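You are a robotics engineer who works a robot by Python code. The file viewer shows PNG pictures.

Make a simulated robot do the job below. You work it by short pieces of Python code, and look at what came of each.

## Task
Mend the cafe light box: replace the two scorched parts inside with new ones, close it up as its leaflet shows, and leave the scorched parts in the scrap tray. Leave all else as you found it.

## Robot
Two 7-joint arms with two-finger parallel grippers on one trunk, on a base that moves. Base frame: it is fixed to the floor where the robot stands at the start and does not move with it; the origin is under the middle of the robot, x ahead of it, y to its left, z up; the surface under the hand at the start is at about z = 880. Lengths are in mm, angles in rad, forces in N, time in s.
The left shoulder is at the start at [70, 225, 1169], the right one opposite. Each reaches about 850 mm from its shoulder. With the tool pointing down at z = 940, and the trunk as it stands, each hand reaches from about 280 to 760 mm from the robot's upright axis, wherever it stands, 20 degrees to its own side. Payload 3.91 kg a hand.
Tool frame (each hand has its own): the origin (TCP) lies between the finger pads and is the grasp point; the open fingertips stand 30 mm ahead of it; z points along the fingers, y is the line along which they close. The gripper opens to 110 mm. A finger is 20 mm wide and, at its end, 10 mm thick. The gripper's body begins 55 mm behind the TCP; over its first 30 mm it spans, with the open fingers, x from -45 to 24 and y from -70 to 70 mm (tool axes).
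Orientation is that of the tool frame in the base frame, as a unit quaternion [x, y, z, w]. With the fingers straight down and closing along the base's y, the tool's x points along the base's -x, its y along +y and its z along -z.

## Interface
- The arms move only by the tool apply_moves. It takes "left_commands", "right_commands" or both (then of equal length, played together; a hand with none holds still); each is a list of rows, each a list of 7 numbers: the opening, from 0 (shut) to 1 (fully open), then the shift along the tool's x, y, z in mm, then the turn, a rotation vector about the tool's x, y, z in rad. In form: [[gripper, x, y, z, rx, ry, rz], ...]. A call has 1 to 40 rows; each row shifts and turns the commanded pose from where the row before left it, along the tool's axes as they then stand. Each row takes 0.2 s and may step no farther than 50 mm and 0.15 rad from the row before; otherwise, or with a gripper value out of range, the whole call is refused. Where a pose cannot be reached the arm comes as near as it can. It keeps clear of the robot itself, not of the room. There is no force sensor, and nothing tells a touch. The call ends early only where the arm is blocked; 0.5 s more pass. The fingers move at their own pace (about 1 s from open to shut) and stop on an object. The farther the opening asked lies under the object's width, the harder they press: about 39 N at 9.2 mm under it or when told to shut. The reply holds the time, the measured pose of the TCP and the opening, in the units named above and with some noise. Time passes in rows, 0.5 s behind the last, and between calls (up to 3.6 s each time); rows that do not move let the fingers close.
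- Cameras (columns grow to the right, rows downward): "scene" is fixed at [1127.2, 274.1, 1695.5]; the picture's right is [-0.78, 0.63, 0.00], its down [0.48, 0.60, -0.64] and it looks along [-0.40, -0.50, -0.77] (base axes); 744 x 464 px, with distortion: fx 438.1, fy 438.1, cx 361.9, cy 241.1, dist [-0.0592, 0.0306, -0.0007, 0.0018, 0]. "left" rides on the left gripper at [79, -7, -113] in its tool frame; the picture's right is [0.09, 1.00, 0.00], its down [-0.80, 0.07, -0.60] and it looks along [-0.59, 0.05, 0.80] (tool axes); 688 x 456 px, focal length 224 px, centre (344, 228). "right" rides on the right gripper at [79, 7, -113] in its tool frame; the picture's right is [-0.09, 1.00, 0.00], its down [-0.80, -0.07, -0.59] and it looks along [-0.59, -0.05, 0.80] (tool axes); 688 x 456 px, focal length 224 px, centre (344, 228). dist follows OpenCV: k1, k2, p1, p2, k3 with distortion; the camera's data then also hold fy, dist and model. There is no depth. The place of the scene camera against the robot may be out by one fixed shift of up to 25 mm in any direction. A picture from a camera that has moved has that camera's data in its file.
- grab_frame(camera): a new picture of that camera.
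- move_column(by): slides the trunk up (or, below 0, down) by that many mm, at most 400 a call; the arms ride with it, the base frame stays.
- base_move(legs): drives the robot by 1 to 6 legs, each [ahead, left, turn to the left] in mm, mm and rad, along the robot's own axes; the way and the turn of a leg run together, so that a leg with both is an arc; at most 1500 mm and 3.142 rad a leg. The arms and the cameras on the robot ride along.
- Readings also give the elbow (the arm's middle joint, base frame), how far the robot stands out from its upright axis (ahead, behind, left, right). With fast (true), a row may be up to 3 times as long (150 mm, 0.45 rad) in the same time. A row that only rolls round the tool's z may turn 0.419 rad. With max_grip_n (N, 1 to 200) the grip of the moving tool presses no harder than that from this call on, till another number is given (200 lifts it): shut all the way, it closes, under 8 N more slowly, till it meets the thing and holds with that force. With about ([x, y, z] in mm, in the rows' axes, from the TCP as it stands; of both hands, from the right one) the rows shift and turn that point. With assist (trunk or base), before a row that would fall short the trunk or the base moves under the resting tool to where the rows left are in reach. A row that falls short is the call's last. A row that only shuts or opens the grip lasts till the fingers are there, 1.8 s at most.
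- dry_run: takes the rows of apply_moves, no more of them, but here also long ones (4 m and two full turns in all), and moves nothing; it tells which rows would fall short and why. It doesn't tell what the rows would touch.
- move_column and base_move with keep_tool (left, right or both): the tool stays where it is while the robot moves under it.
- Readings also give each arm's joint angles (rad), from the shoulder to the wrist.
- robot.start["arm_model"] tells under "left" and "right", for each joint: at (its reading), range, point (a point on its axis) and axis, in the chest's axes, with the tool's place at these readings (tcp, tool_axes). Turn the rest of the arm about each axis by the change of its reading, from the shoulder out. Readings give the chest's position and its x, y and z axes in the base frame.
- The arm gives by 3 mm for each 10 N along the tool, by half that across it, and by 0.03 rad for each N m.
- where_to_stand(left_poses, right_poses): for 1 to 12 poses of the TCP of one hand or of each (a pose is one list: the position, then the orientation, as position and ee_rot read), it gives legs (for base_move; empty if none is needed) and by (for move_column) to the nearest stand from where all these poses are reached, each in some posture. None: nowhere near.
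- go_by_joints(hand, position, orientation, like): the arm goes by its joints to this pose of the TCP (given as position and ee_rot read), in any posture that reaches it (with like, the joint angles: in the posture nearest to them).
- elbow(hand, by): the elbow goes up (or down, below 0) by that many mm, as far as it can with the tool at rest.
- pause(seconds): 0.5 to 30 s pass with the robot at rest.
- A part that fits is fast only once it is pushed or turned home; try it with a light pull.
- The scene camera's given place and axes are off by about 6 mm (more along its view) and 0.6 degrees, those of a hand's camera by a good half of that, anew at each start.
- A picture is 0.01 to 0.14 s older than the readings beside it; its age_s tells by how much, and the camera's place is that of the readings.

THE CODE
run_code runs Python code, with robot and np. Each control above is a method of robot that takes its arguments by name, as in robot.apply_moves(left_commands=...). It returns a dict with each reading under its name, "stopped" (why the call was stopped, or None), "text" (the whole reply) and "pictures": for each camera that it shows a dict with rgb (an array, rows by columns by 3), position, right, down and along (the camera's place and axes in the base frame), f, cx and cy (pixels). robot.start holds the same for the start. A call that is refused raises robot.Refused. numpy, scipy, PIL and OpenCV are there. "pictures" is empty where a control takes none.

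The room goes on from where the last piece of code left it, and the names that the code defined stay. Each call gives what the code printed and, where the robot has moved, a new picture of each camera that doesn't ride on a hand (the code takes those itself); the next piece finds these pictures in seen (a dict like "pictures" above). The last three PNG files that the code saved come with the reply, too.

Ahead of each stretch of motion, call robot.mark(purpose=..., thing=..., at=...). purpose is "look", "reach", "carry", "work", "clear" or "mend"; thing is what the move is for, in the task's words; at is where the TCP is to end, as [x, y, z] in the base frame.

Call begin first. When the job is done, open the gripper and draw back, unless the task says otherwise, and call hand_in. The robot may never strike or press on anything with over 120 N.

Request:
begin()

```text
The code runs in /workdir/runs/start0.
clock: 0.0
left_position: [495.6, 65.4, 1159.5]
left_ee_rot: [0.0, 1.0, 0.0, -0.001]
left_finger_gap: 110.0
left_joint angles: [2.48, 0.173, -2.105, 1.405, -1.461, 0.923, 2.602]
left_elbow: [263.4, 261.3, 1400.3]
right_position: [438.7, -263.2, 1174.2]
right_ee_rot: [0.0, 1.0, 0.001, 0.001]
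right_finger_gap: 110.0
right_joint angles: [-0.284, 2.553, 0.651, 1.765, -1.464, 0.929, 2.304]
right_elbow: [157.1, -383.2, 1410.1]
trunk travel left (down, up): [-664.0, 276.0]
robot x, y, heading: [-3.0, 3.4, 0.0]
stands out: [547.0, 265.0, 335.0, 463.0]
chest position: [4.3, -0.4, 1168.3]
chest axes: [[1.0, 0.0, -0.0038], [0.0, 1.0, 0.0009], [0.0038, -0.0009, 1.0]]
at 0 s; pictures: scene
```

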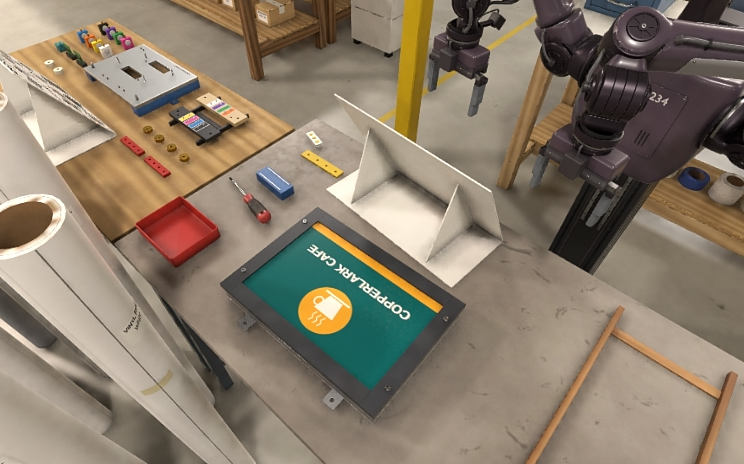

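```python
from PIL import Image
import cv2
print(robot.start.keys())
for k,v in robot.start.items():
    if k not in('pictures',): print(k, v)
def save(p,name,scale=1,crop=None):
    im=Image.fromarray(p['rgb'])
    if crop: im=im.crop(crop)
    if scale!=1: im=im.resize((int(im.width*scale),int(im.height*scale)),Image.LANCZOS)
    im.save(name)
P={}
for c in ['left','right','scene']:
    r=robot.grab_frame(camera=c)
    p=r['pictures'][c]; P[c]=p
    print({k:v for k,v in p.items() if k!='rgb'})
    save(p,f'{c}0.png',2)
```

```text
dict_keys(['stopped', 'text', 'clock', 'left_position', 'left_ee_rot', 'left_finger_gap', 'left_joint angles', 'left_elbow', 'right_position', 'right_ee_rot', 'right_finger_gap', 'right_joint angles', 'right_elbow', 'trunk travel left (down, up)', 'robot x, y, heading', 'stands out', 'chest position', 'chest axes', 'pictures', 'arm_model'])
stopped None
text clock: 0.0
left_position: [495.6, 65.4, 1159.5]
left_ee_rot: [0.0, 1.0, 0.0, -0.001]
left_finger_gap: 110.0
left_joint angles: [2.48, 0.173, -2.105, 1.405, -1.461, 0.923, 2.602]
left_elbow: [263.4, 261.3, 1400.3]
right_position: [438.7, -263.2, 1174.2]
right_ee_rot: [0.0, 1.0, 0.001, 0.001]
right_finger_gap: 110.0
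right_joint angles: [-0.284, 2.553, 0.651, 1.765, -1.464, 0.929, 2.304]
right_elbow: [157.1, -383.2, 1410.1]
trunk travel left (down, up): [-664.0, 276.0]
robot x, y, heading: [-3.0, 3.4, 0.0]
stands out: [547.0, 265.0, 335.0, 463.0]
chest position: [4.3, -0.4, 1168.3]
chest axes: [[1.0, 0.0, -0.0038], [0.0, 1.0, 0.0009], [0.0038, -0.0009, 1.0]]
clock 0.0
left_position [495.6, 65.4, 1159.5]
left_ee_rot [0.0, 1.0, 0.0, -0.001]
left_finger_gap 110.0
left_joint angles [2.48, 0.173, -2.105, 1.405, -1.461, 0.923, 2.602]
left_elbow [263.4, 261.3, 1400.3]
right_position [438.7, -263.2, 1174.2]
right_ee_rot [0.0, 1.0, 0.001, 0.001]
right_finger_gap 110.0
right_joint angles [-0.284, 2.553, 0.651, 1.765, -1.464, 0.929, 2.304]
right_elbow [157.1, -383.2, 1410.1]
trunk travel left (down, up) [-664.0, 276.0]
robot x, y, heading [-3.0, 3.4, 0.0]
stands out [547.0, 265.0, 335.0, 463.0]
chest position [4.3, -0.4, 1168.3]
chest axes [[1.0, 0.0, -0.0038], [0.0, 1.0, 0.0009], [0.0038, -0.0009, 1.0]]
arm_model {'left': {'at': [2.48046, 0.17331, -2.10469, 1.40516, -1.46119, 0.92328, 2.60176], 'range': [[-1.15192, 2.96706], [-0.40143, 2.56563], [-2.56563, 2.56563], [0.03491, 2.51327], [-1.46608, 1.46608], [-2.00713, 2.00713], [-3.00197, 3.00197]], 'point': [[65.6, 156.1, 0.3], [65.6, 226.1, 0.2], [119.7, 241.7, 70.4], [256.0, 261.1, 230.3], [433.3, 37.0, 228.8], [484.9, 67.7, 183.9], [485.2, 67.7, 128.9]], 'axis': [[0.0, -1.0, 0.0009], [-0.7917, 0.0006, 0.6109], [-0.6018, -0.1732, -0.7796], [0.6278, 0.5008, -0.5959], [-0.5122, -0.3106, -0.8007], [-0.5139, 0.8578, -0.0041], [-0.0066, 0.0008, 1.0]], 'slides': [False, False, False, False, False, False, False], 'tcp': [486.1, 67.6, -6.1], 'tool_axes': [[-1.0, 0.0002, -0.0066], [0.0002, 1.0, -0.0008], [0.0066, -0.0008, -1.0]]}, 'right': {'at': [-0.28466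, 2.55324, 0.65118, 1.76505, -1.46363, 0.92904, 2.30401], 'range': [[-1.15192, 2.96706], [-0.40143, 2.56563], [-2.56563, 2.56563], [0.03491, 2.51327], [-1.46608, 1.46608], [-2.00713, 2.00713], [-3.00197, 3.00197]], 'point': [[65.6, -153.9, 0.6], [65.6, -223.9, 0.6], [86.3, -273.8, 72.6], [151.9, -380.1, 242.6], [386.8, -217.6, 243.3], [427.5, -262.1, 198.8], [428.1, -262.0, 143.8]], 'axis': [[0.0, -1.0, 0.0009], [-0.9608, 0.0003, 0.2771], [0.2305, -0.5543, 0.7998], [-0.46, 0.6622, 0.5915], [0.3917, -0.4465, 0.8045], [0.7431, 0.6692, 0.0096], [0.011, 0.0022, -0.9999]], 'slides': [False, False, False, False, False, False, False], 'tcp': [429.6, -261.7, 8.8], 'tool_axes': [[-0.9999, 0.0002, -0.011], [0.0002, 1.0, 0.0022], [0.011, 0.0022, -0.9999]]}}
{'position': array([ 416.3,   57.7, 1272.3]), 'right': array([-8.810e-02,  9.961e-01,  7.000e-04]), 'down': array([0.8024, 0.0706, 0.5927]), 'along': array([ 0.5903,  0.0528, -0.8054]), 'f': 223.7, 'cx': 344.0, 'cy': 228.0, 'age_s': 0.031}
{'position': array([ 358.8, -257. , 1288.1]), 'right': array([0.0884, 0.9961, 0.0046]), 'down': array([ 0.7978, -0.0736,  0.5984]), 'along': array([ 0.5964, -0.0492, -0.8012]), 'f': 223.7, 'cx': 344.0, 'cy': 228.0, 'age_s': 0.021}
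{'position': array([1127.2,  274.1, 1695.5]), 'right': array([-0.7769,  0.6296,  0.    ]), 'down': array([ 0.4837,  0.5969, -0.6401]), 'along': array([-0.403 , -0.4973, -0.7683]), 'f': 438.1, 'cx': 361.9, 'cy': 241.1, 'fy': 438.1, 'dist': array([-0.0592,  0.0306, -0.0007,  0.0018,  0.    ]), 'model': 'radial', 'age_s': 0.023}
at 0 s; pictures: left0.png, right0.png, scene0.png
```

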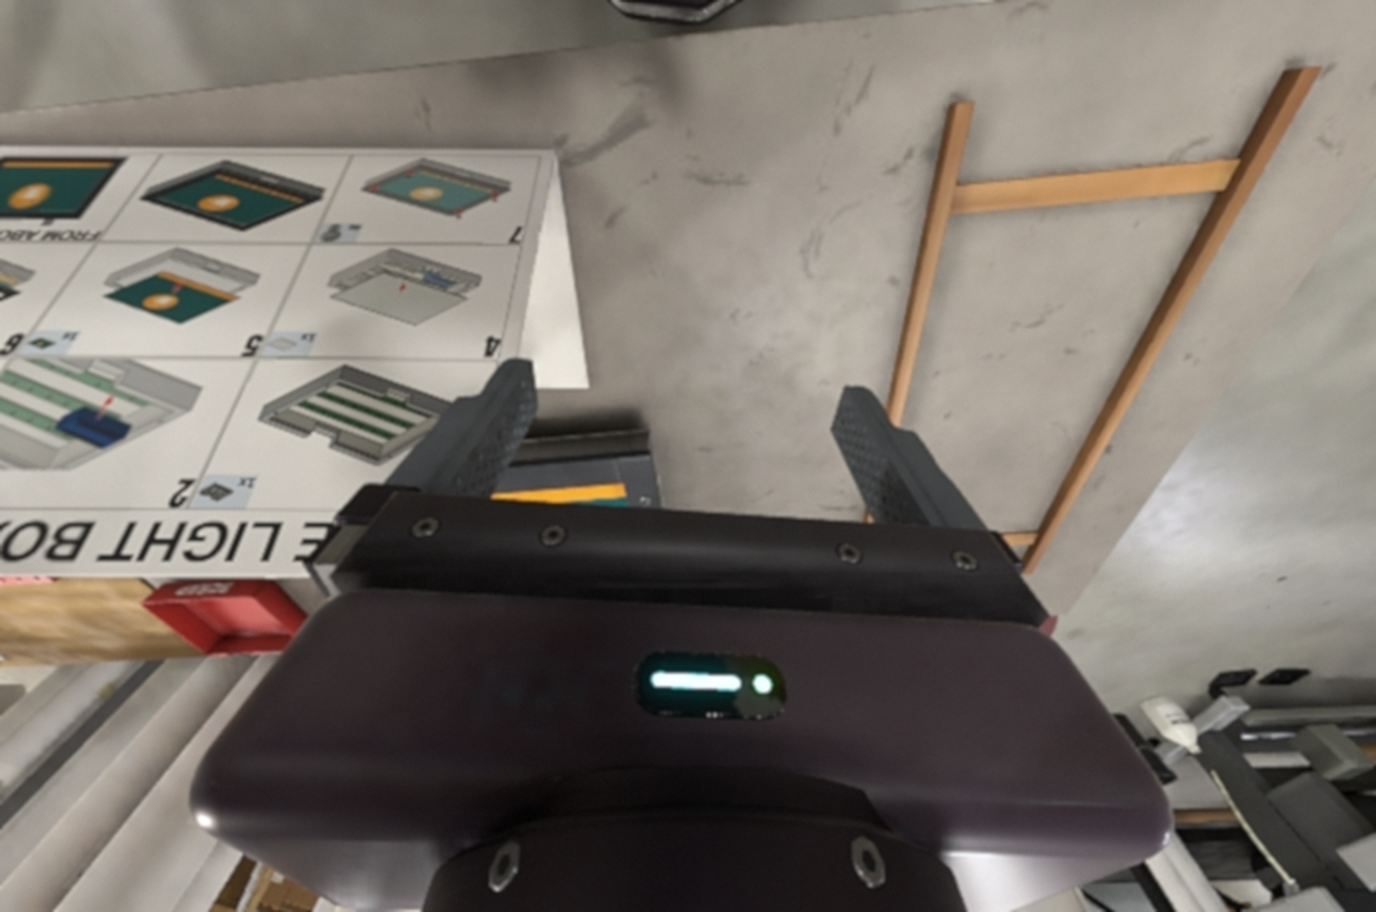

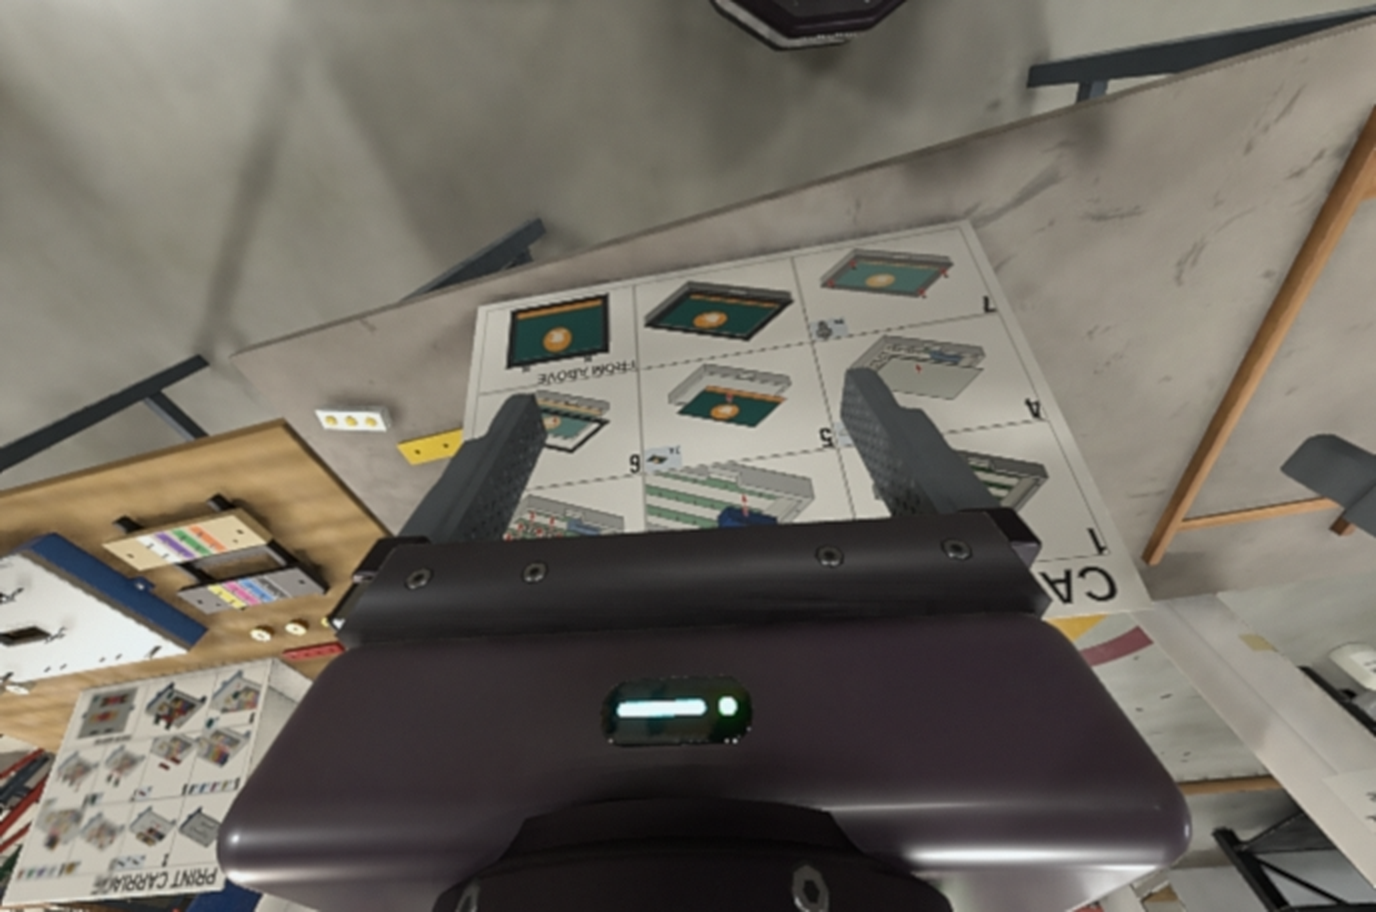

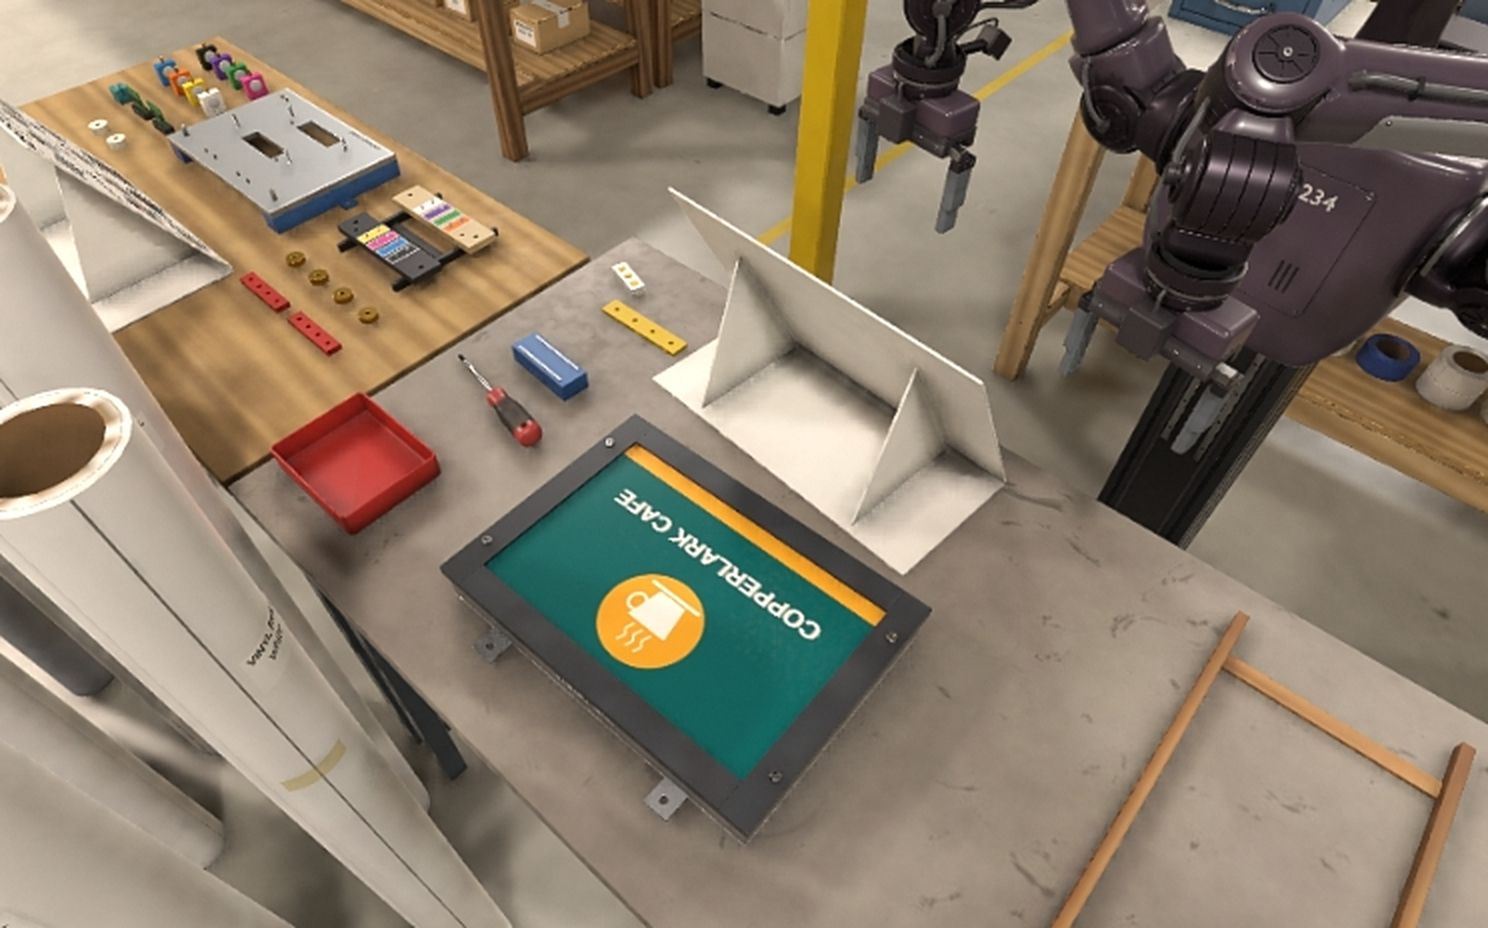

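```python
from scipy.spatial.transform import Rotation as Rot
np.set_printoptions(precision=1,suppress=True)
def ray(p,u,v):
    fx=p['f']; fy=p.get('fy',fx)
    if 'dist' in p:
        K=np.array([[fx,0,p['cx']],[0,fy,p['cy']],[0,0,1]])
        x,y=cv2.undistortPoints(np.array([[[u,v]]],float),K,np.array(p['dist']))[0,0]
    else:
        x=(u-p['cx'])/fx; y=(v-p['cy'])/fy
    d=np.array(p['along'])+x*np.array(p['right'])+y*np.array(p['down'])
    return np.array(p['position'],float),d/np.linalg.norm(d)
def onz(p,u,v,z):
    o,d=ray(p,u,v); return o+d*(z-o[2])/d[2]
def proj(p,X):
    X=np.atleast_2d(np.array(X,float))-np.array(p['position'])
    x=X@p['right']; y=X@p['down']; z=X@p['along']; x=x/z;y=y/z
    if 'dist' in p:
        k1,k2,p1,p2,k3=p['dist']; r2=x*x+y*y; c=1+k1*r2+k2*r2*r2+k3*r2**3
        x,y=x*c+2*p1*x*y+p2*(r2+2*x*x), y*c+p1*(r2+2*y*y)+2*p2*x*y
    return np.stack([x*p['f']+p['cx'],y*p.get('fy',p['f'])+p['cy']],-1).squeeze()
def tri(*obs):
    A=np.zeros((3,3));b=np.zeros(3);rs=[]
    for p,u,v in obs:
        o,d=ray(p,u,v);M=np.eye(3)-np.outer(d,d);A+=M;b+=M@o;rs.append((o,M))
    X=np.linalg.solve(A,b)
    return X,[round(float(np.linalg.norm(M@(X-o))),1) for o,M in rs]
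def rot180(p,name,crop,scale):
    im=Image.fromarray(p['rgb']).crop(crop); im=im.resize((int(im.width*scale),int(im.height*scale)),Image.BICUBIC).rotate(180); im.save(name)
rot180(P['left'],'a.png',(0,60,300,300),5)
rot180(P['right'],'b.png',(220,100,580,320),4)
save(P['scene'],'c.png',4,(110,100,480,430))
S=P['scene']
for n,(u,v) in dict(tblA=(317,119),tblB=(115,243),tblC=(743,360),tblD=(325,463),stand1=(326,189),stand2=(452,287),stand3=(502,241),led=(314,138),yel=(322,163),drv=(275,185),sdtip=(230,178),sdend=(265,217),tray=(178,235),lug1=(245,323),lug2=(332,400)).items():
    print(n,onz(S,u,v,880))
for n,(u,v) in dict(c1=(318,207),c2=(466,305),c3=(374,418),c4=(220,284),s1=(304.5,221),s2=(446,318.5),s3=(388,388),s4=(243,270)).items():
    print(n,onz(S,u,v,925))
print(tri((S,334.5,94),(P['right'],0,0)))
```

```text
tblA [ 492.7 -735.7  880. ]
tblB [1175.5 -631.3  880. ]
tblC [300.3 472.5 880. ]
tblD [1062.3   92.5  880. ]
stand1 [ 659.6 -456.5  880. ]
stand2 [627.2 -23.4 880. ]
stand3 [434.5 -39.3 880. ]
led [ 556.5 -660.9  880. ]
yel [ 605.4 -550.8  880. ]
drv [ 758.2 -557.3  880. ]
sdtip [ 840.6 -661.4  880. ]
sdend [ 841.1 -471.4  880. ]
tray [1041.6 -556.2  880. ]
lug1 [1032.8 -234.3  880. ]
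lug2 [987.   11.8 880. ]
c1 [ 738.2 -376.9  925. ]
c2 [664.8  41.9 925. ]
c3 [957.1  97.  925. ]
c4 [1033.2 -322.6  925. ]
s1 [ 790.1 -359.2  925. ]
s2 [719.3  38.  925. ]
s3 [903.3  72.1 925. ]
s4 [ 976.3 -324.2  925. ]
(array([ 220.7, -956.5,  706.6]), [58.5, 58.5])
at 0 s; pictures: a.png, b.png, c.png
```

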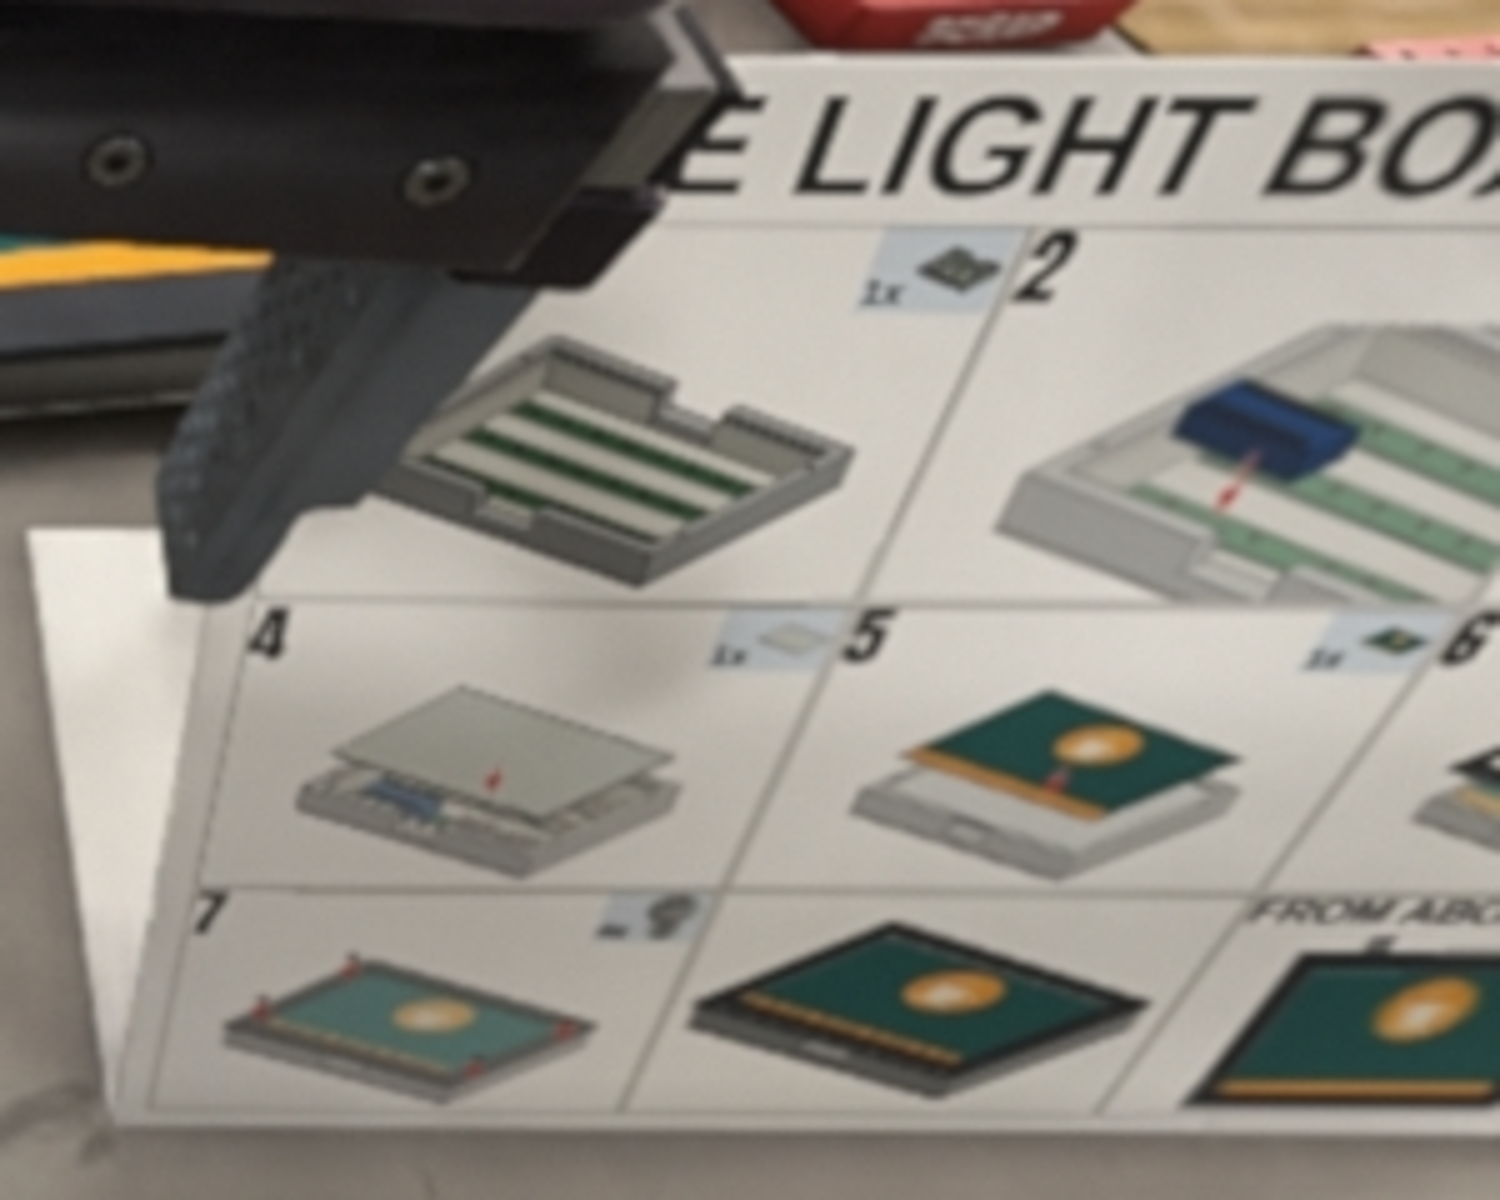

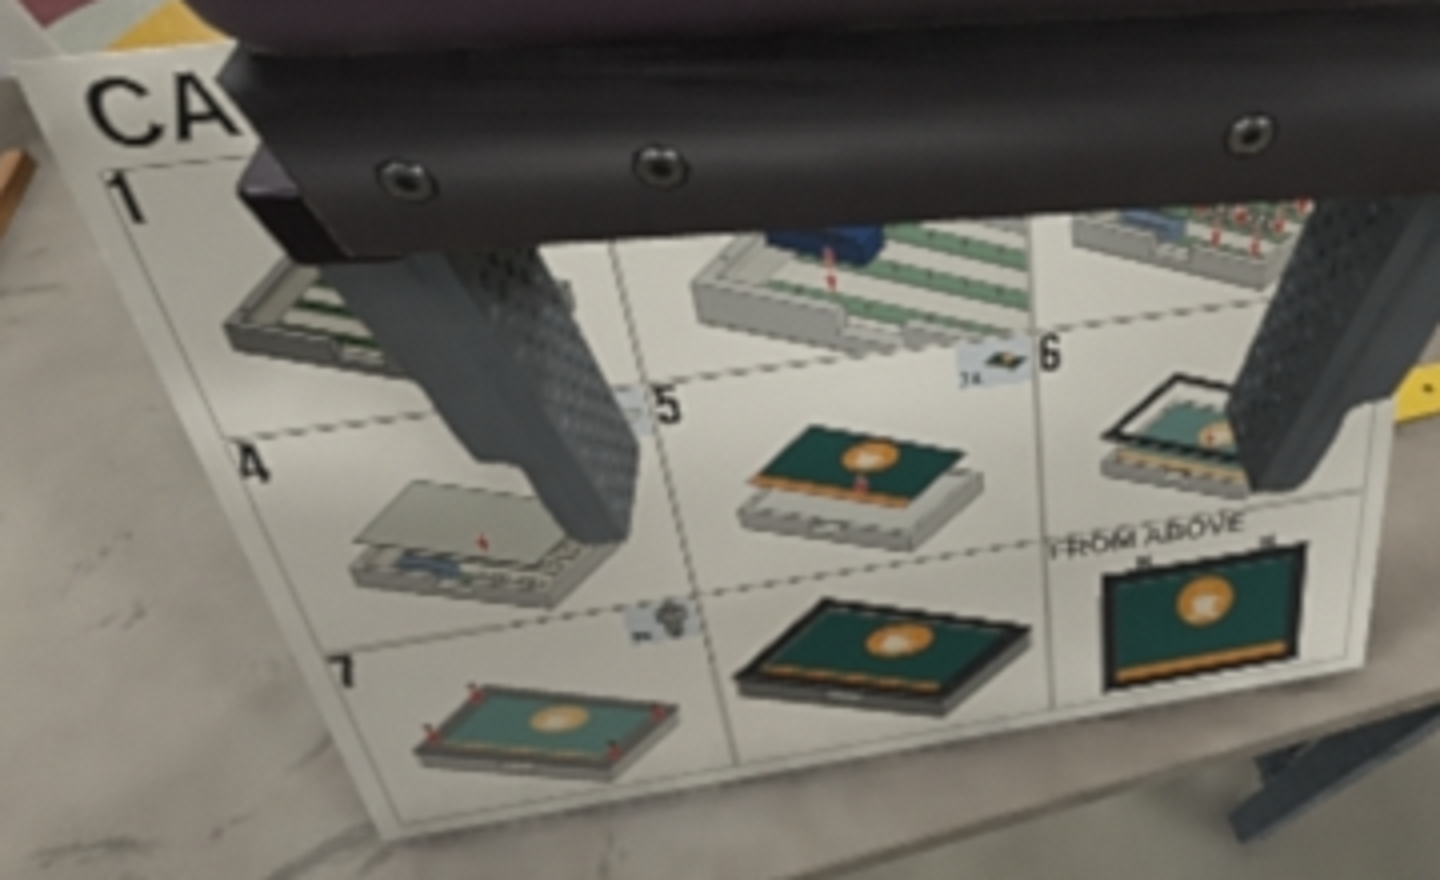

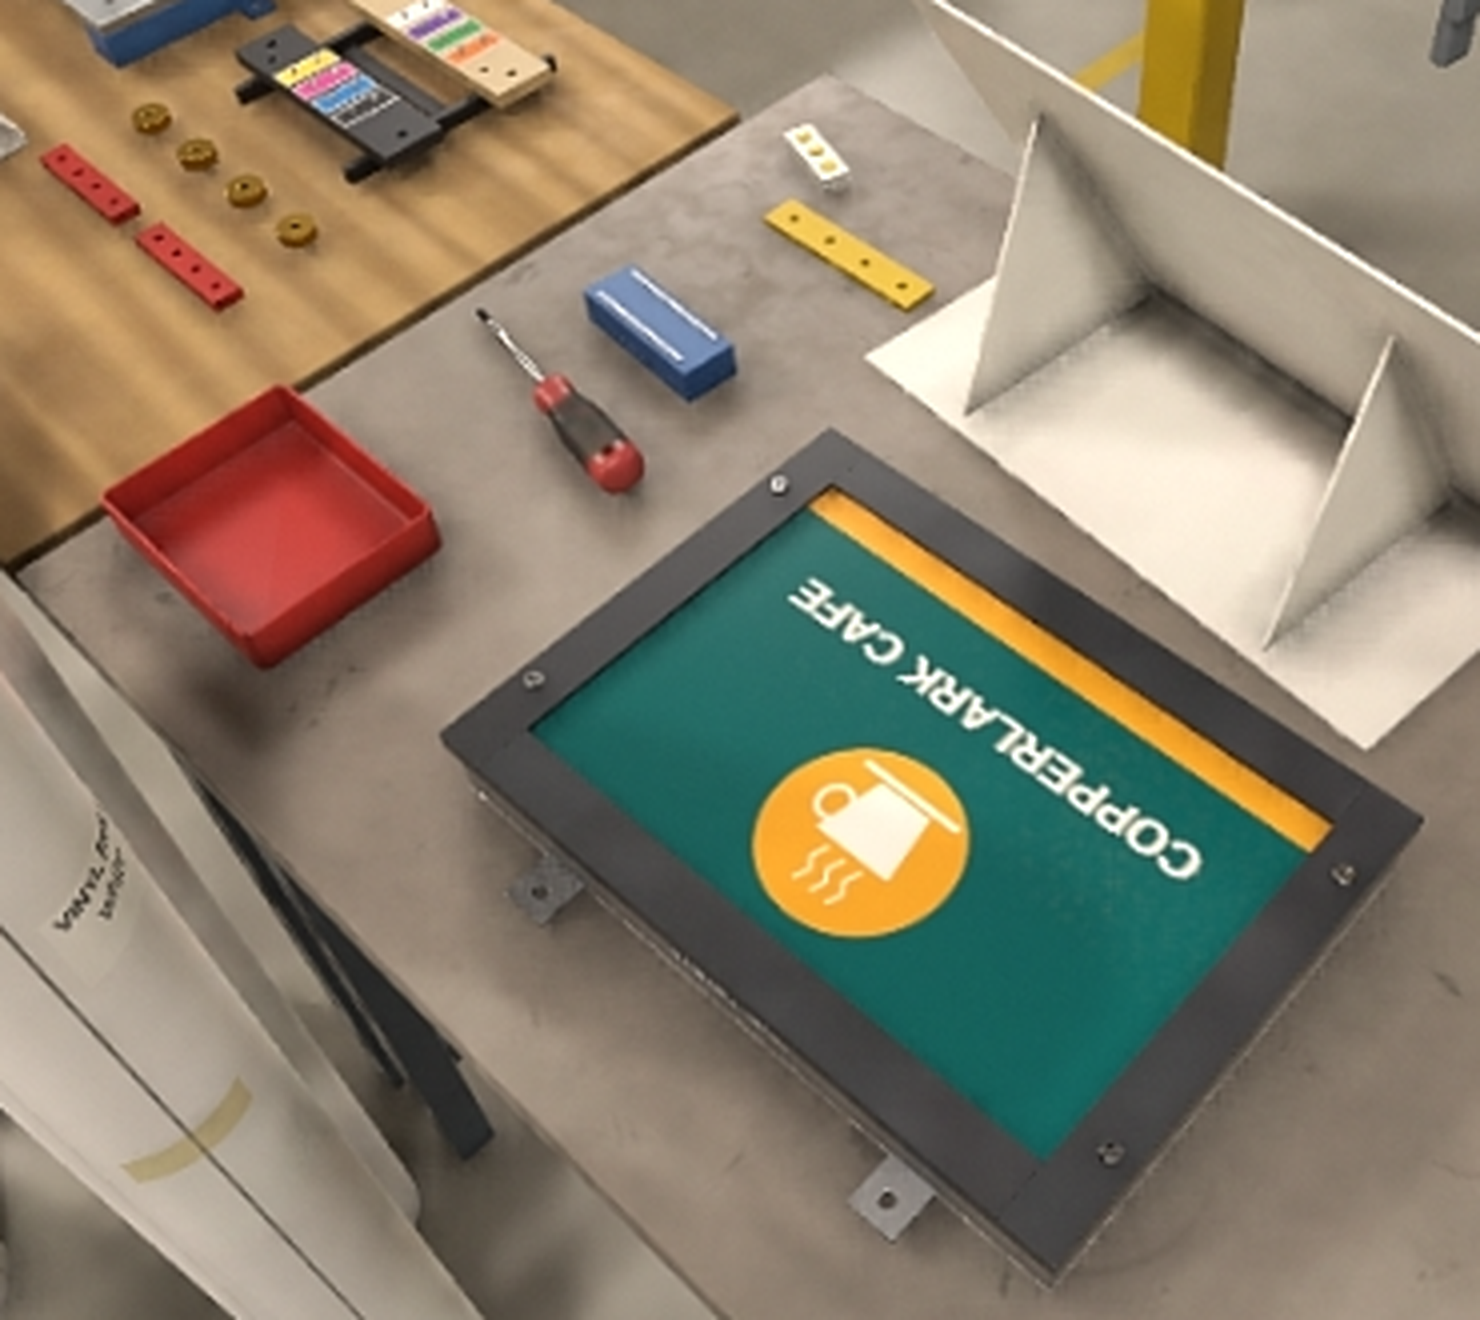

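```python
def avg(cam,n=6):
    ps=[robot.grab_frame(camera=cam)['pictures'][cam] for _ in range(n)]
    p=dict(ps[-1]); p['rgb']=np.mean([q['rgb'].astype(float) for q in ps],0).round().astype(np.uint8)
    for k in ['position','right','down','along']: p[k]=np.mean([q[k] for q in ps],0)
    return p
from PIL import ImageDraw
def zoom(p,name,crop,scale,marks=None,grid=True,gamma=1.0,step=None):
    a=p['rgb']
    if gamma!=1: a=(255*(a/255.)**gamma).astype(np.uint8)
    im=Image.fromarray(a).crop(crop); im=im.resize((int(im.width*scale),int(im.height*scale)),Image.BICUBIC)
    d=ImageDraw.Draw(im)
    f=lambda u,v:((u+0.5-crop[0])*scale,(v+0.5-crop[1])*scale)
    if grid:
        st=step or (10 if scale>=6 else 20 if scale>=3 else 50)
        for u in range((crop[0]//st+1)*st,crop[2],st):
            x,_=f(u,0); d.line([(x,0),(x,8)],fill=(0,255,255)); d.text((x+2,8),str(u),fill=(0,255,255))
        for v in range((crop[1]//st+1)*st,crop[3],st):
            _,y=f(0,v); d.line([(0,y),(8,y)],fill=(0,255,255)); d.text((10,y-5),str(v),fill=(0,255,255))
    if marks is not None:
        for m in np.atleast_2d(marks):
            x,y=f(*m); d.line([(x-5,y),(x+5,y)],fill=(255,0,255)); d.line([(x,y-5),(x,y+5)],fill=(255,0,255))
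    if name: im.save(name)
    return im
S=avg('scene',8); L0=avg('left'); R0=avg('right')
print(robot.grab_frame(camera='scene')['clock'])
zoom(S,'a.png',(480,0,744,300),4,gamma=0.7)
ims=[zoom(S,None,(int(u)-15,int(v)-15,int(u)+15,int(v)+15),16) for u,v in [(304.5,221),(446,318.5),(388,388),(243,270)]]
o=Image.new('RGB',(960,960))
for i,im in enumerate(ims): o.paste(im,((i%2)*480,(i//2)*480))
o.save('b.png')
zoom(S,'c.png',(215,115,355,235),9)
```

```text
Traceback (most recent call last):
  File "code3", line 26, in <module>
    print(robot.grab_frame(camera='scene')['clock'])
          ~~~~~~~~~~~~~~~~~~~~~~~~~~~~~~~~^^^^^^^^^
KeyError: 'clock'
at 0 s; pictures: none, as the robot has not moved
```

```python
zoom(S,'a.png',(480,0,744,300),4,gamma=0.7)
ims=[zoom(S,None,(int(u)-15,int(v)-15,int(u)+15,int(v)+15),16) for u,v in [(304.5,221),(446,318.5),(388,388),(243,270)]]
o=Image.new('RGB',(960,960))
for i,im in enumerate(ims): o.paste(im,((i%2)*480,(i//2)*480))
o.save('b.png')
zoom(S,'c.png',(215,115,355,235),9)
```

```text
at 0 s; pictures: a.png, b.png, c.png
```

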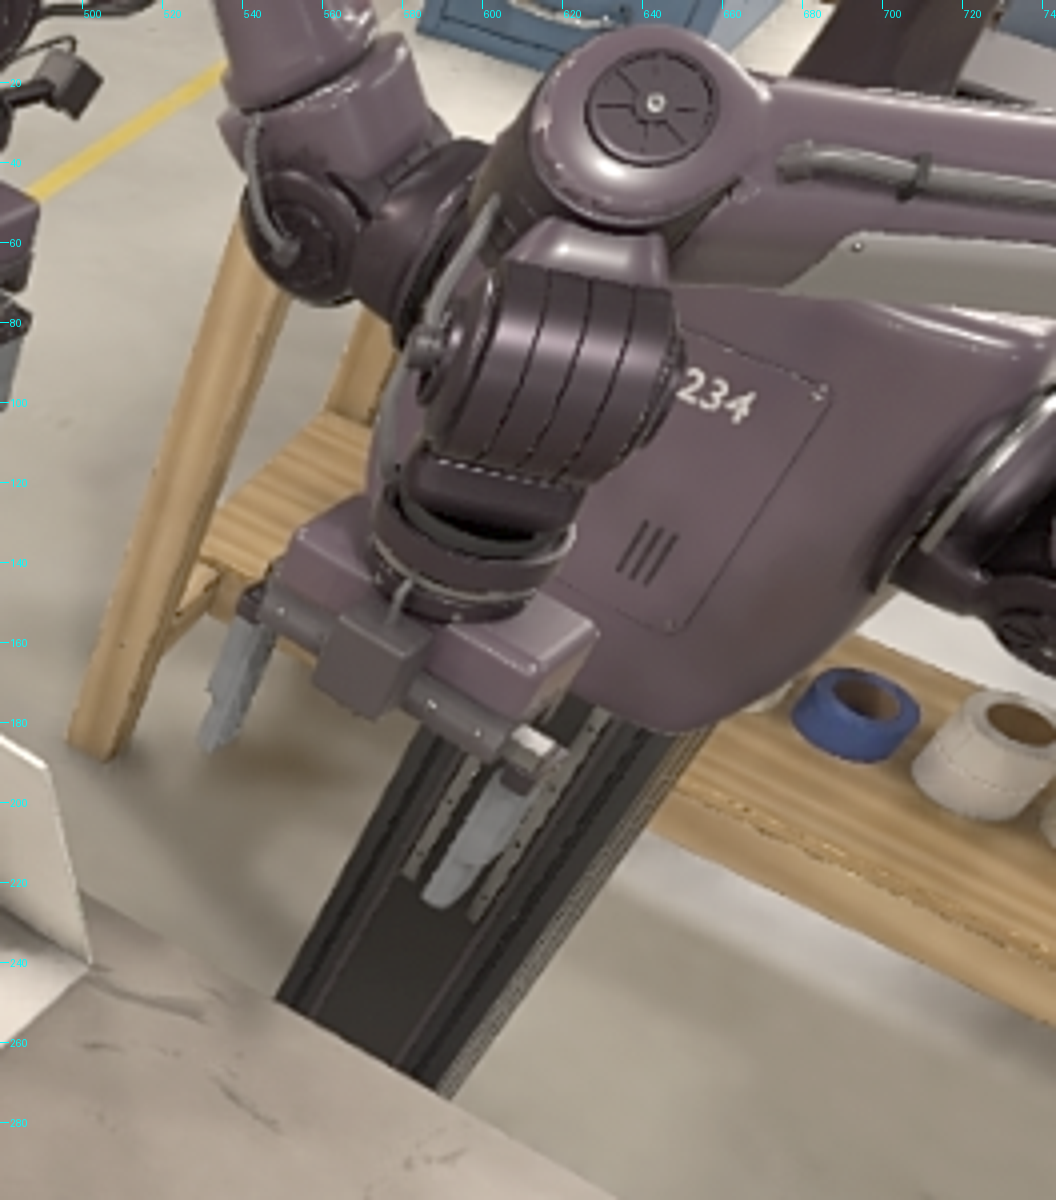

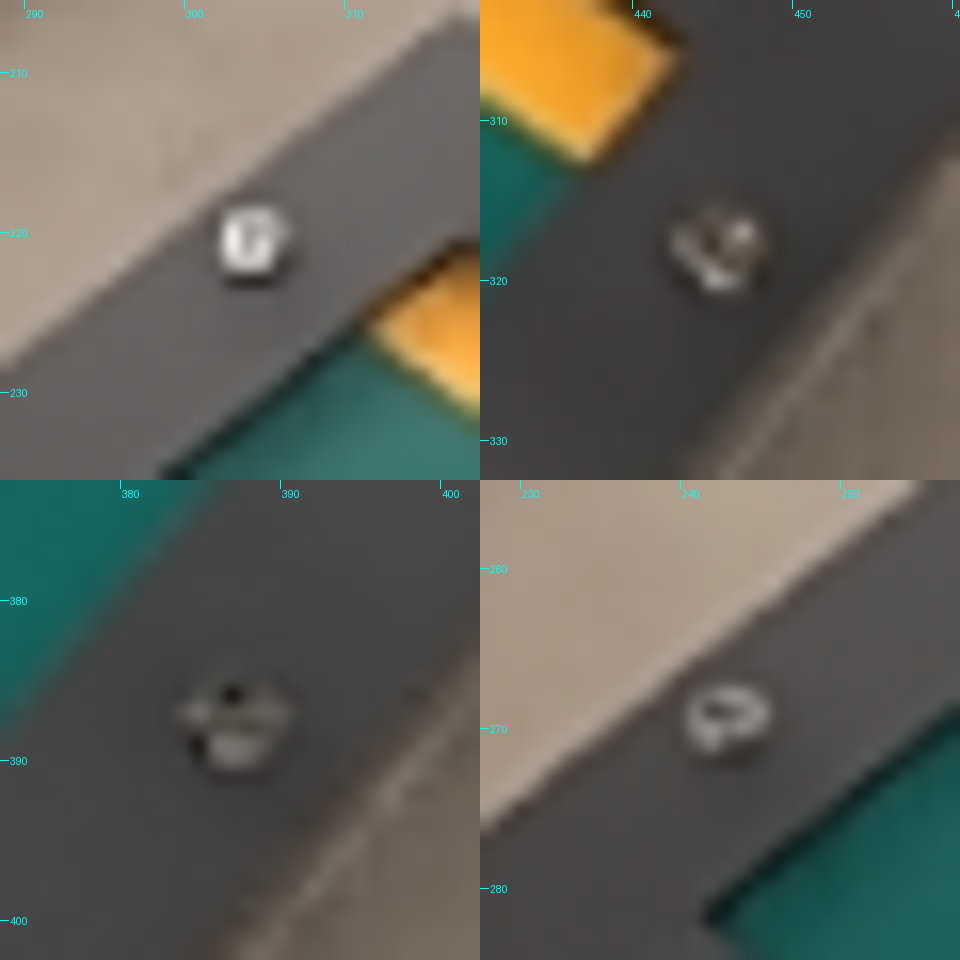

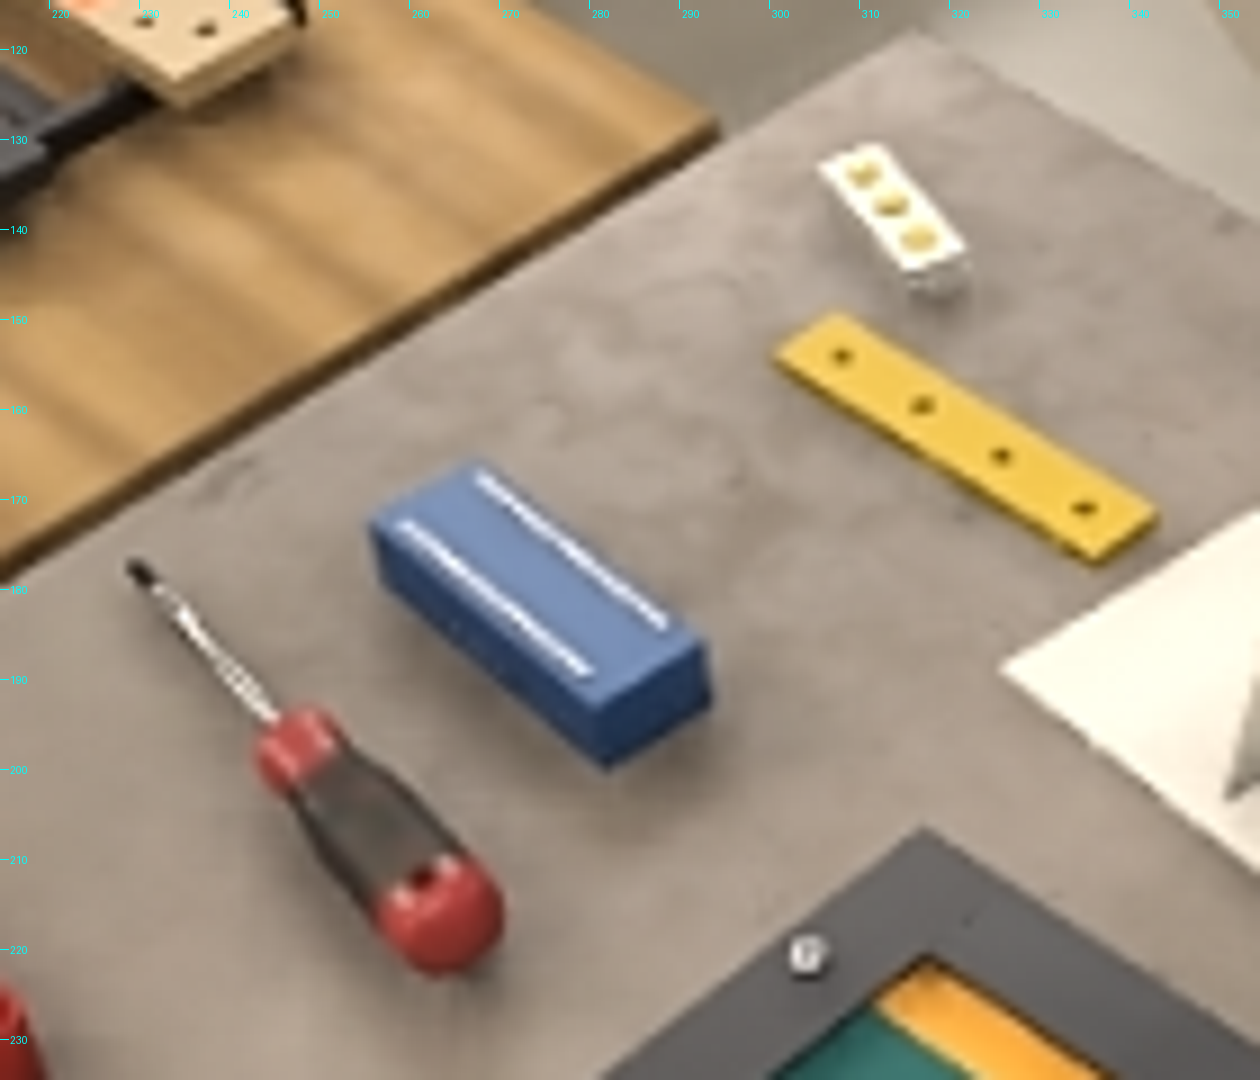

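```python
def azi(p,u,v):
    o,d=ray(p,u,v); return o,d
o,d1=azi(S,548,249); _,d2=azi(S,588,272)
for x in [-150,-100,-50,0,50]:
    print(x,[(o+d*(x-o[0])/d[0]) for d in (d1,d2)])
# trunk plate corners
for uv in [(686,97),(648,157),(646,182),(610,173)]:
    o,d=ray(S,*uv); print(uv,[(o+d*(x-o[0])/d[0]) for x in (60,100,140)])
# stand corners
print('top-left',tri((S,492,192),(R0,575,304.5)))
print('bot-left',tri((S,502,240),(R0,485,110),(L0,277,75)))
print('base rear-left',tri((S,452,286.5),(L0,294,193.5)))
print('rack a',tri((S,621,307),(L0,481,51)))
print('rack b',tri((S,733,373),(L0,651,34)))
print('box c2',tri((S,465.5,305),(L0,324,226.5)))
print('screw s2',tri((S,445.5,318),(L0,322.5,250.5)))
print('led',tri((S,313.5,137.5),(R0,175,210)))
print('table corner',tri((S,316,118.5),(R0,116,177)))
print('yellow',tri((S,308,154),(R0,209,226)))
for uv in [(405,22),(420,20),(380,15)]: print('base',onz(R0,*uv,100),onz(R0,*uv,200),onz(R0,*uv,300))
for uv in [(345,10),(320,6)]: print('base',onz(L0,*uv,100),onz(L0,*uv,200),onz(L0,*uv,300))
zoom(L0,'a.png',(400,0,688,300),4)
zoom(L0,'b.png',(230,170,380,270),8)
zoom(R0,'c.png',(100,150,260,260),8)
```

```text
-150 [array([-150. , -107.1,  324.5]), array([-150. ,   66.3,  351.9])]
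-100 [array([-100. ,  -92.2,  378.2]), array([-100. ,   74.5,  404.5])]
-50 [array([-50. , -77.3, 431.9]), array([-50. ,  82.6, 457.1])]
0 [array([  0. , -62.3, 485.5]), array([  0. ,  90.7, 509.7])]
50 [array([ 50. , -47.4, 539.2]), array([ 50. ,  98.9, 562.3])]
(686, 97) [array([  60. ,   68.6, 1183.5]), array([ 100. ,   76.3, 1202.7]), array([ 140. ,   84. , 1221.9])]
(648, 157) [array([  60. ,   68.4, 1018.3]), array([ 100. ,   76.1, 1043.7]), array([ 140. ,   83.8, 1069.1])]
(646, 182) [array([ 60. ,  96. , 955.6]), array([100. , 102.6, 983.4]), array([ 140. ,  109.3, 1011.1])]
(610, 173) [array([ 60. ,   9. , 925.7]), array([100. ,  19. , 954.5]), array([140. ,  28.9, 983.4])]
top-left (array([ 587.2,  -25.2, 1146.8]), [3.6, 3.6])
bot-left (array([439.8, -36.4, 889.7]), [1.3, 1.6, 2.4])
base rear-left (array([627.9, -22.1, 882.6]), [1.3, 1.3])
rack a (array([384.7, 245.7, 884. ]), [3.1, 3.1])
rack b (array([346. , 469.5, 876.9]), [3.7, 3.7])
box c2 (array([667.9,  42.2, 928.8]), [0.1, 0.1])
screw s2 (array([724.3,  40.5, 934.6]), [1.0, 1.0])
led (array([ 573.8, -628.3,  901.1]), [7.5, 7.5])
table corner (array([ 501.2, -720.6,  883.7]), [9.3, 9.3])
yellow (array([ 624.5, -583.1,  894. ]), [7.7, 7.7])
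base [258.4  -1.8 100. ] [266.8 -23.3 200. ] [275.3 -44.8 300. ]
base [257.7  56.4 100. ] [266.2  30.  200. ] [274.7   3.6 300. ]
base [229.6 -99.9 100. ] [ 240.5 -113.1  200. ] [ 251.3 -126.3  300. ]
base [253.5  47.9 100. ] [267.4  48.7 200. ] [281.3  49.6 300. ]
base [251.  -46.7 100. ] [265.1 -37.8 200. ] [279.2 -28.9 300. ]
at 0 s; pictures: a.png, b.png, c.png
```

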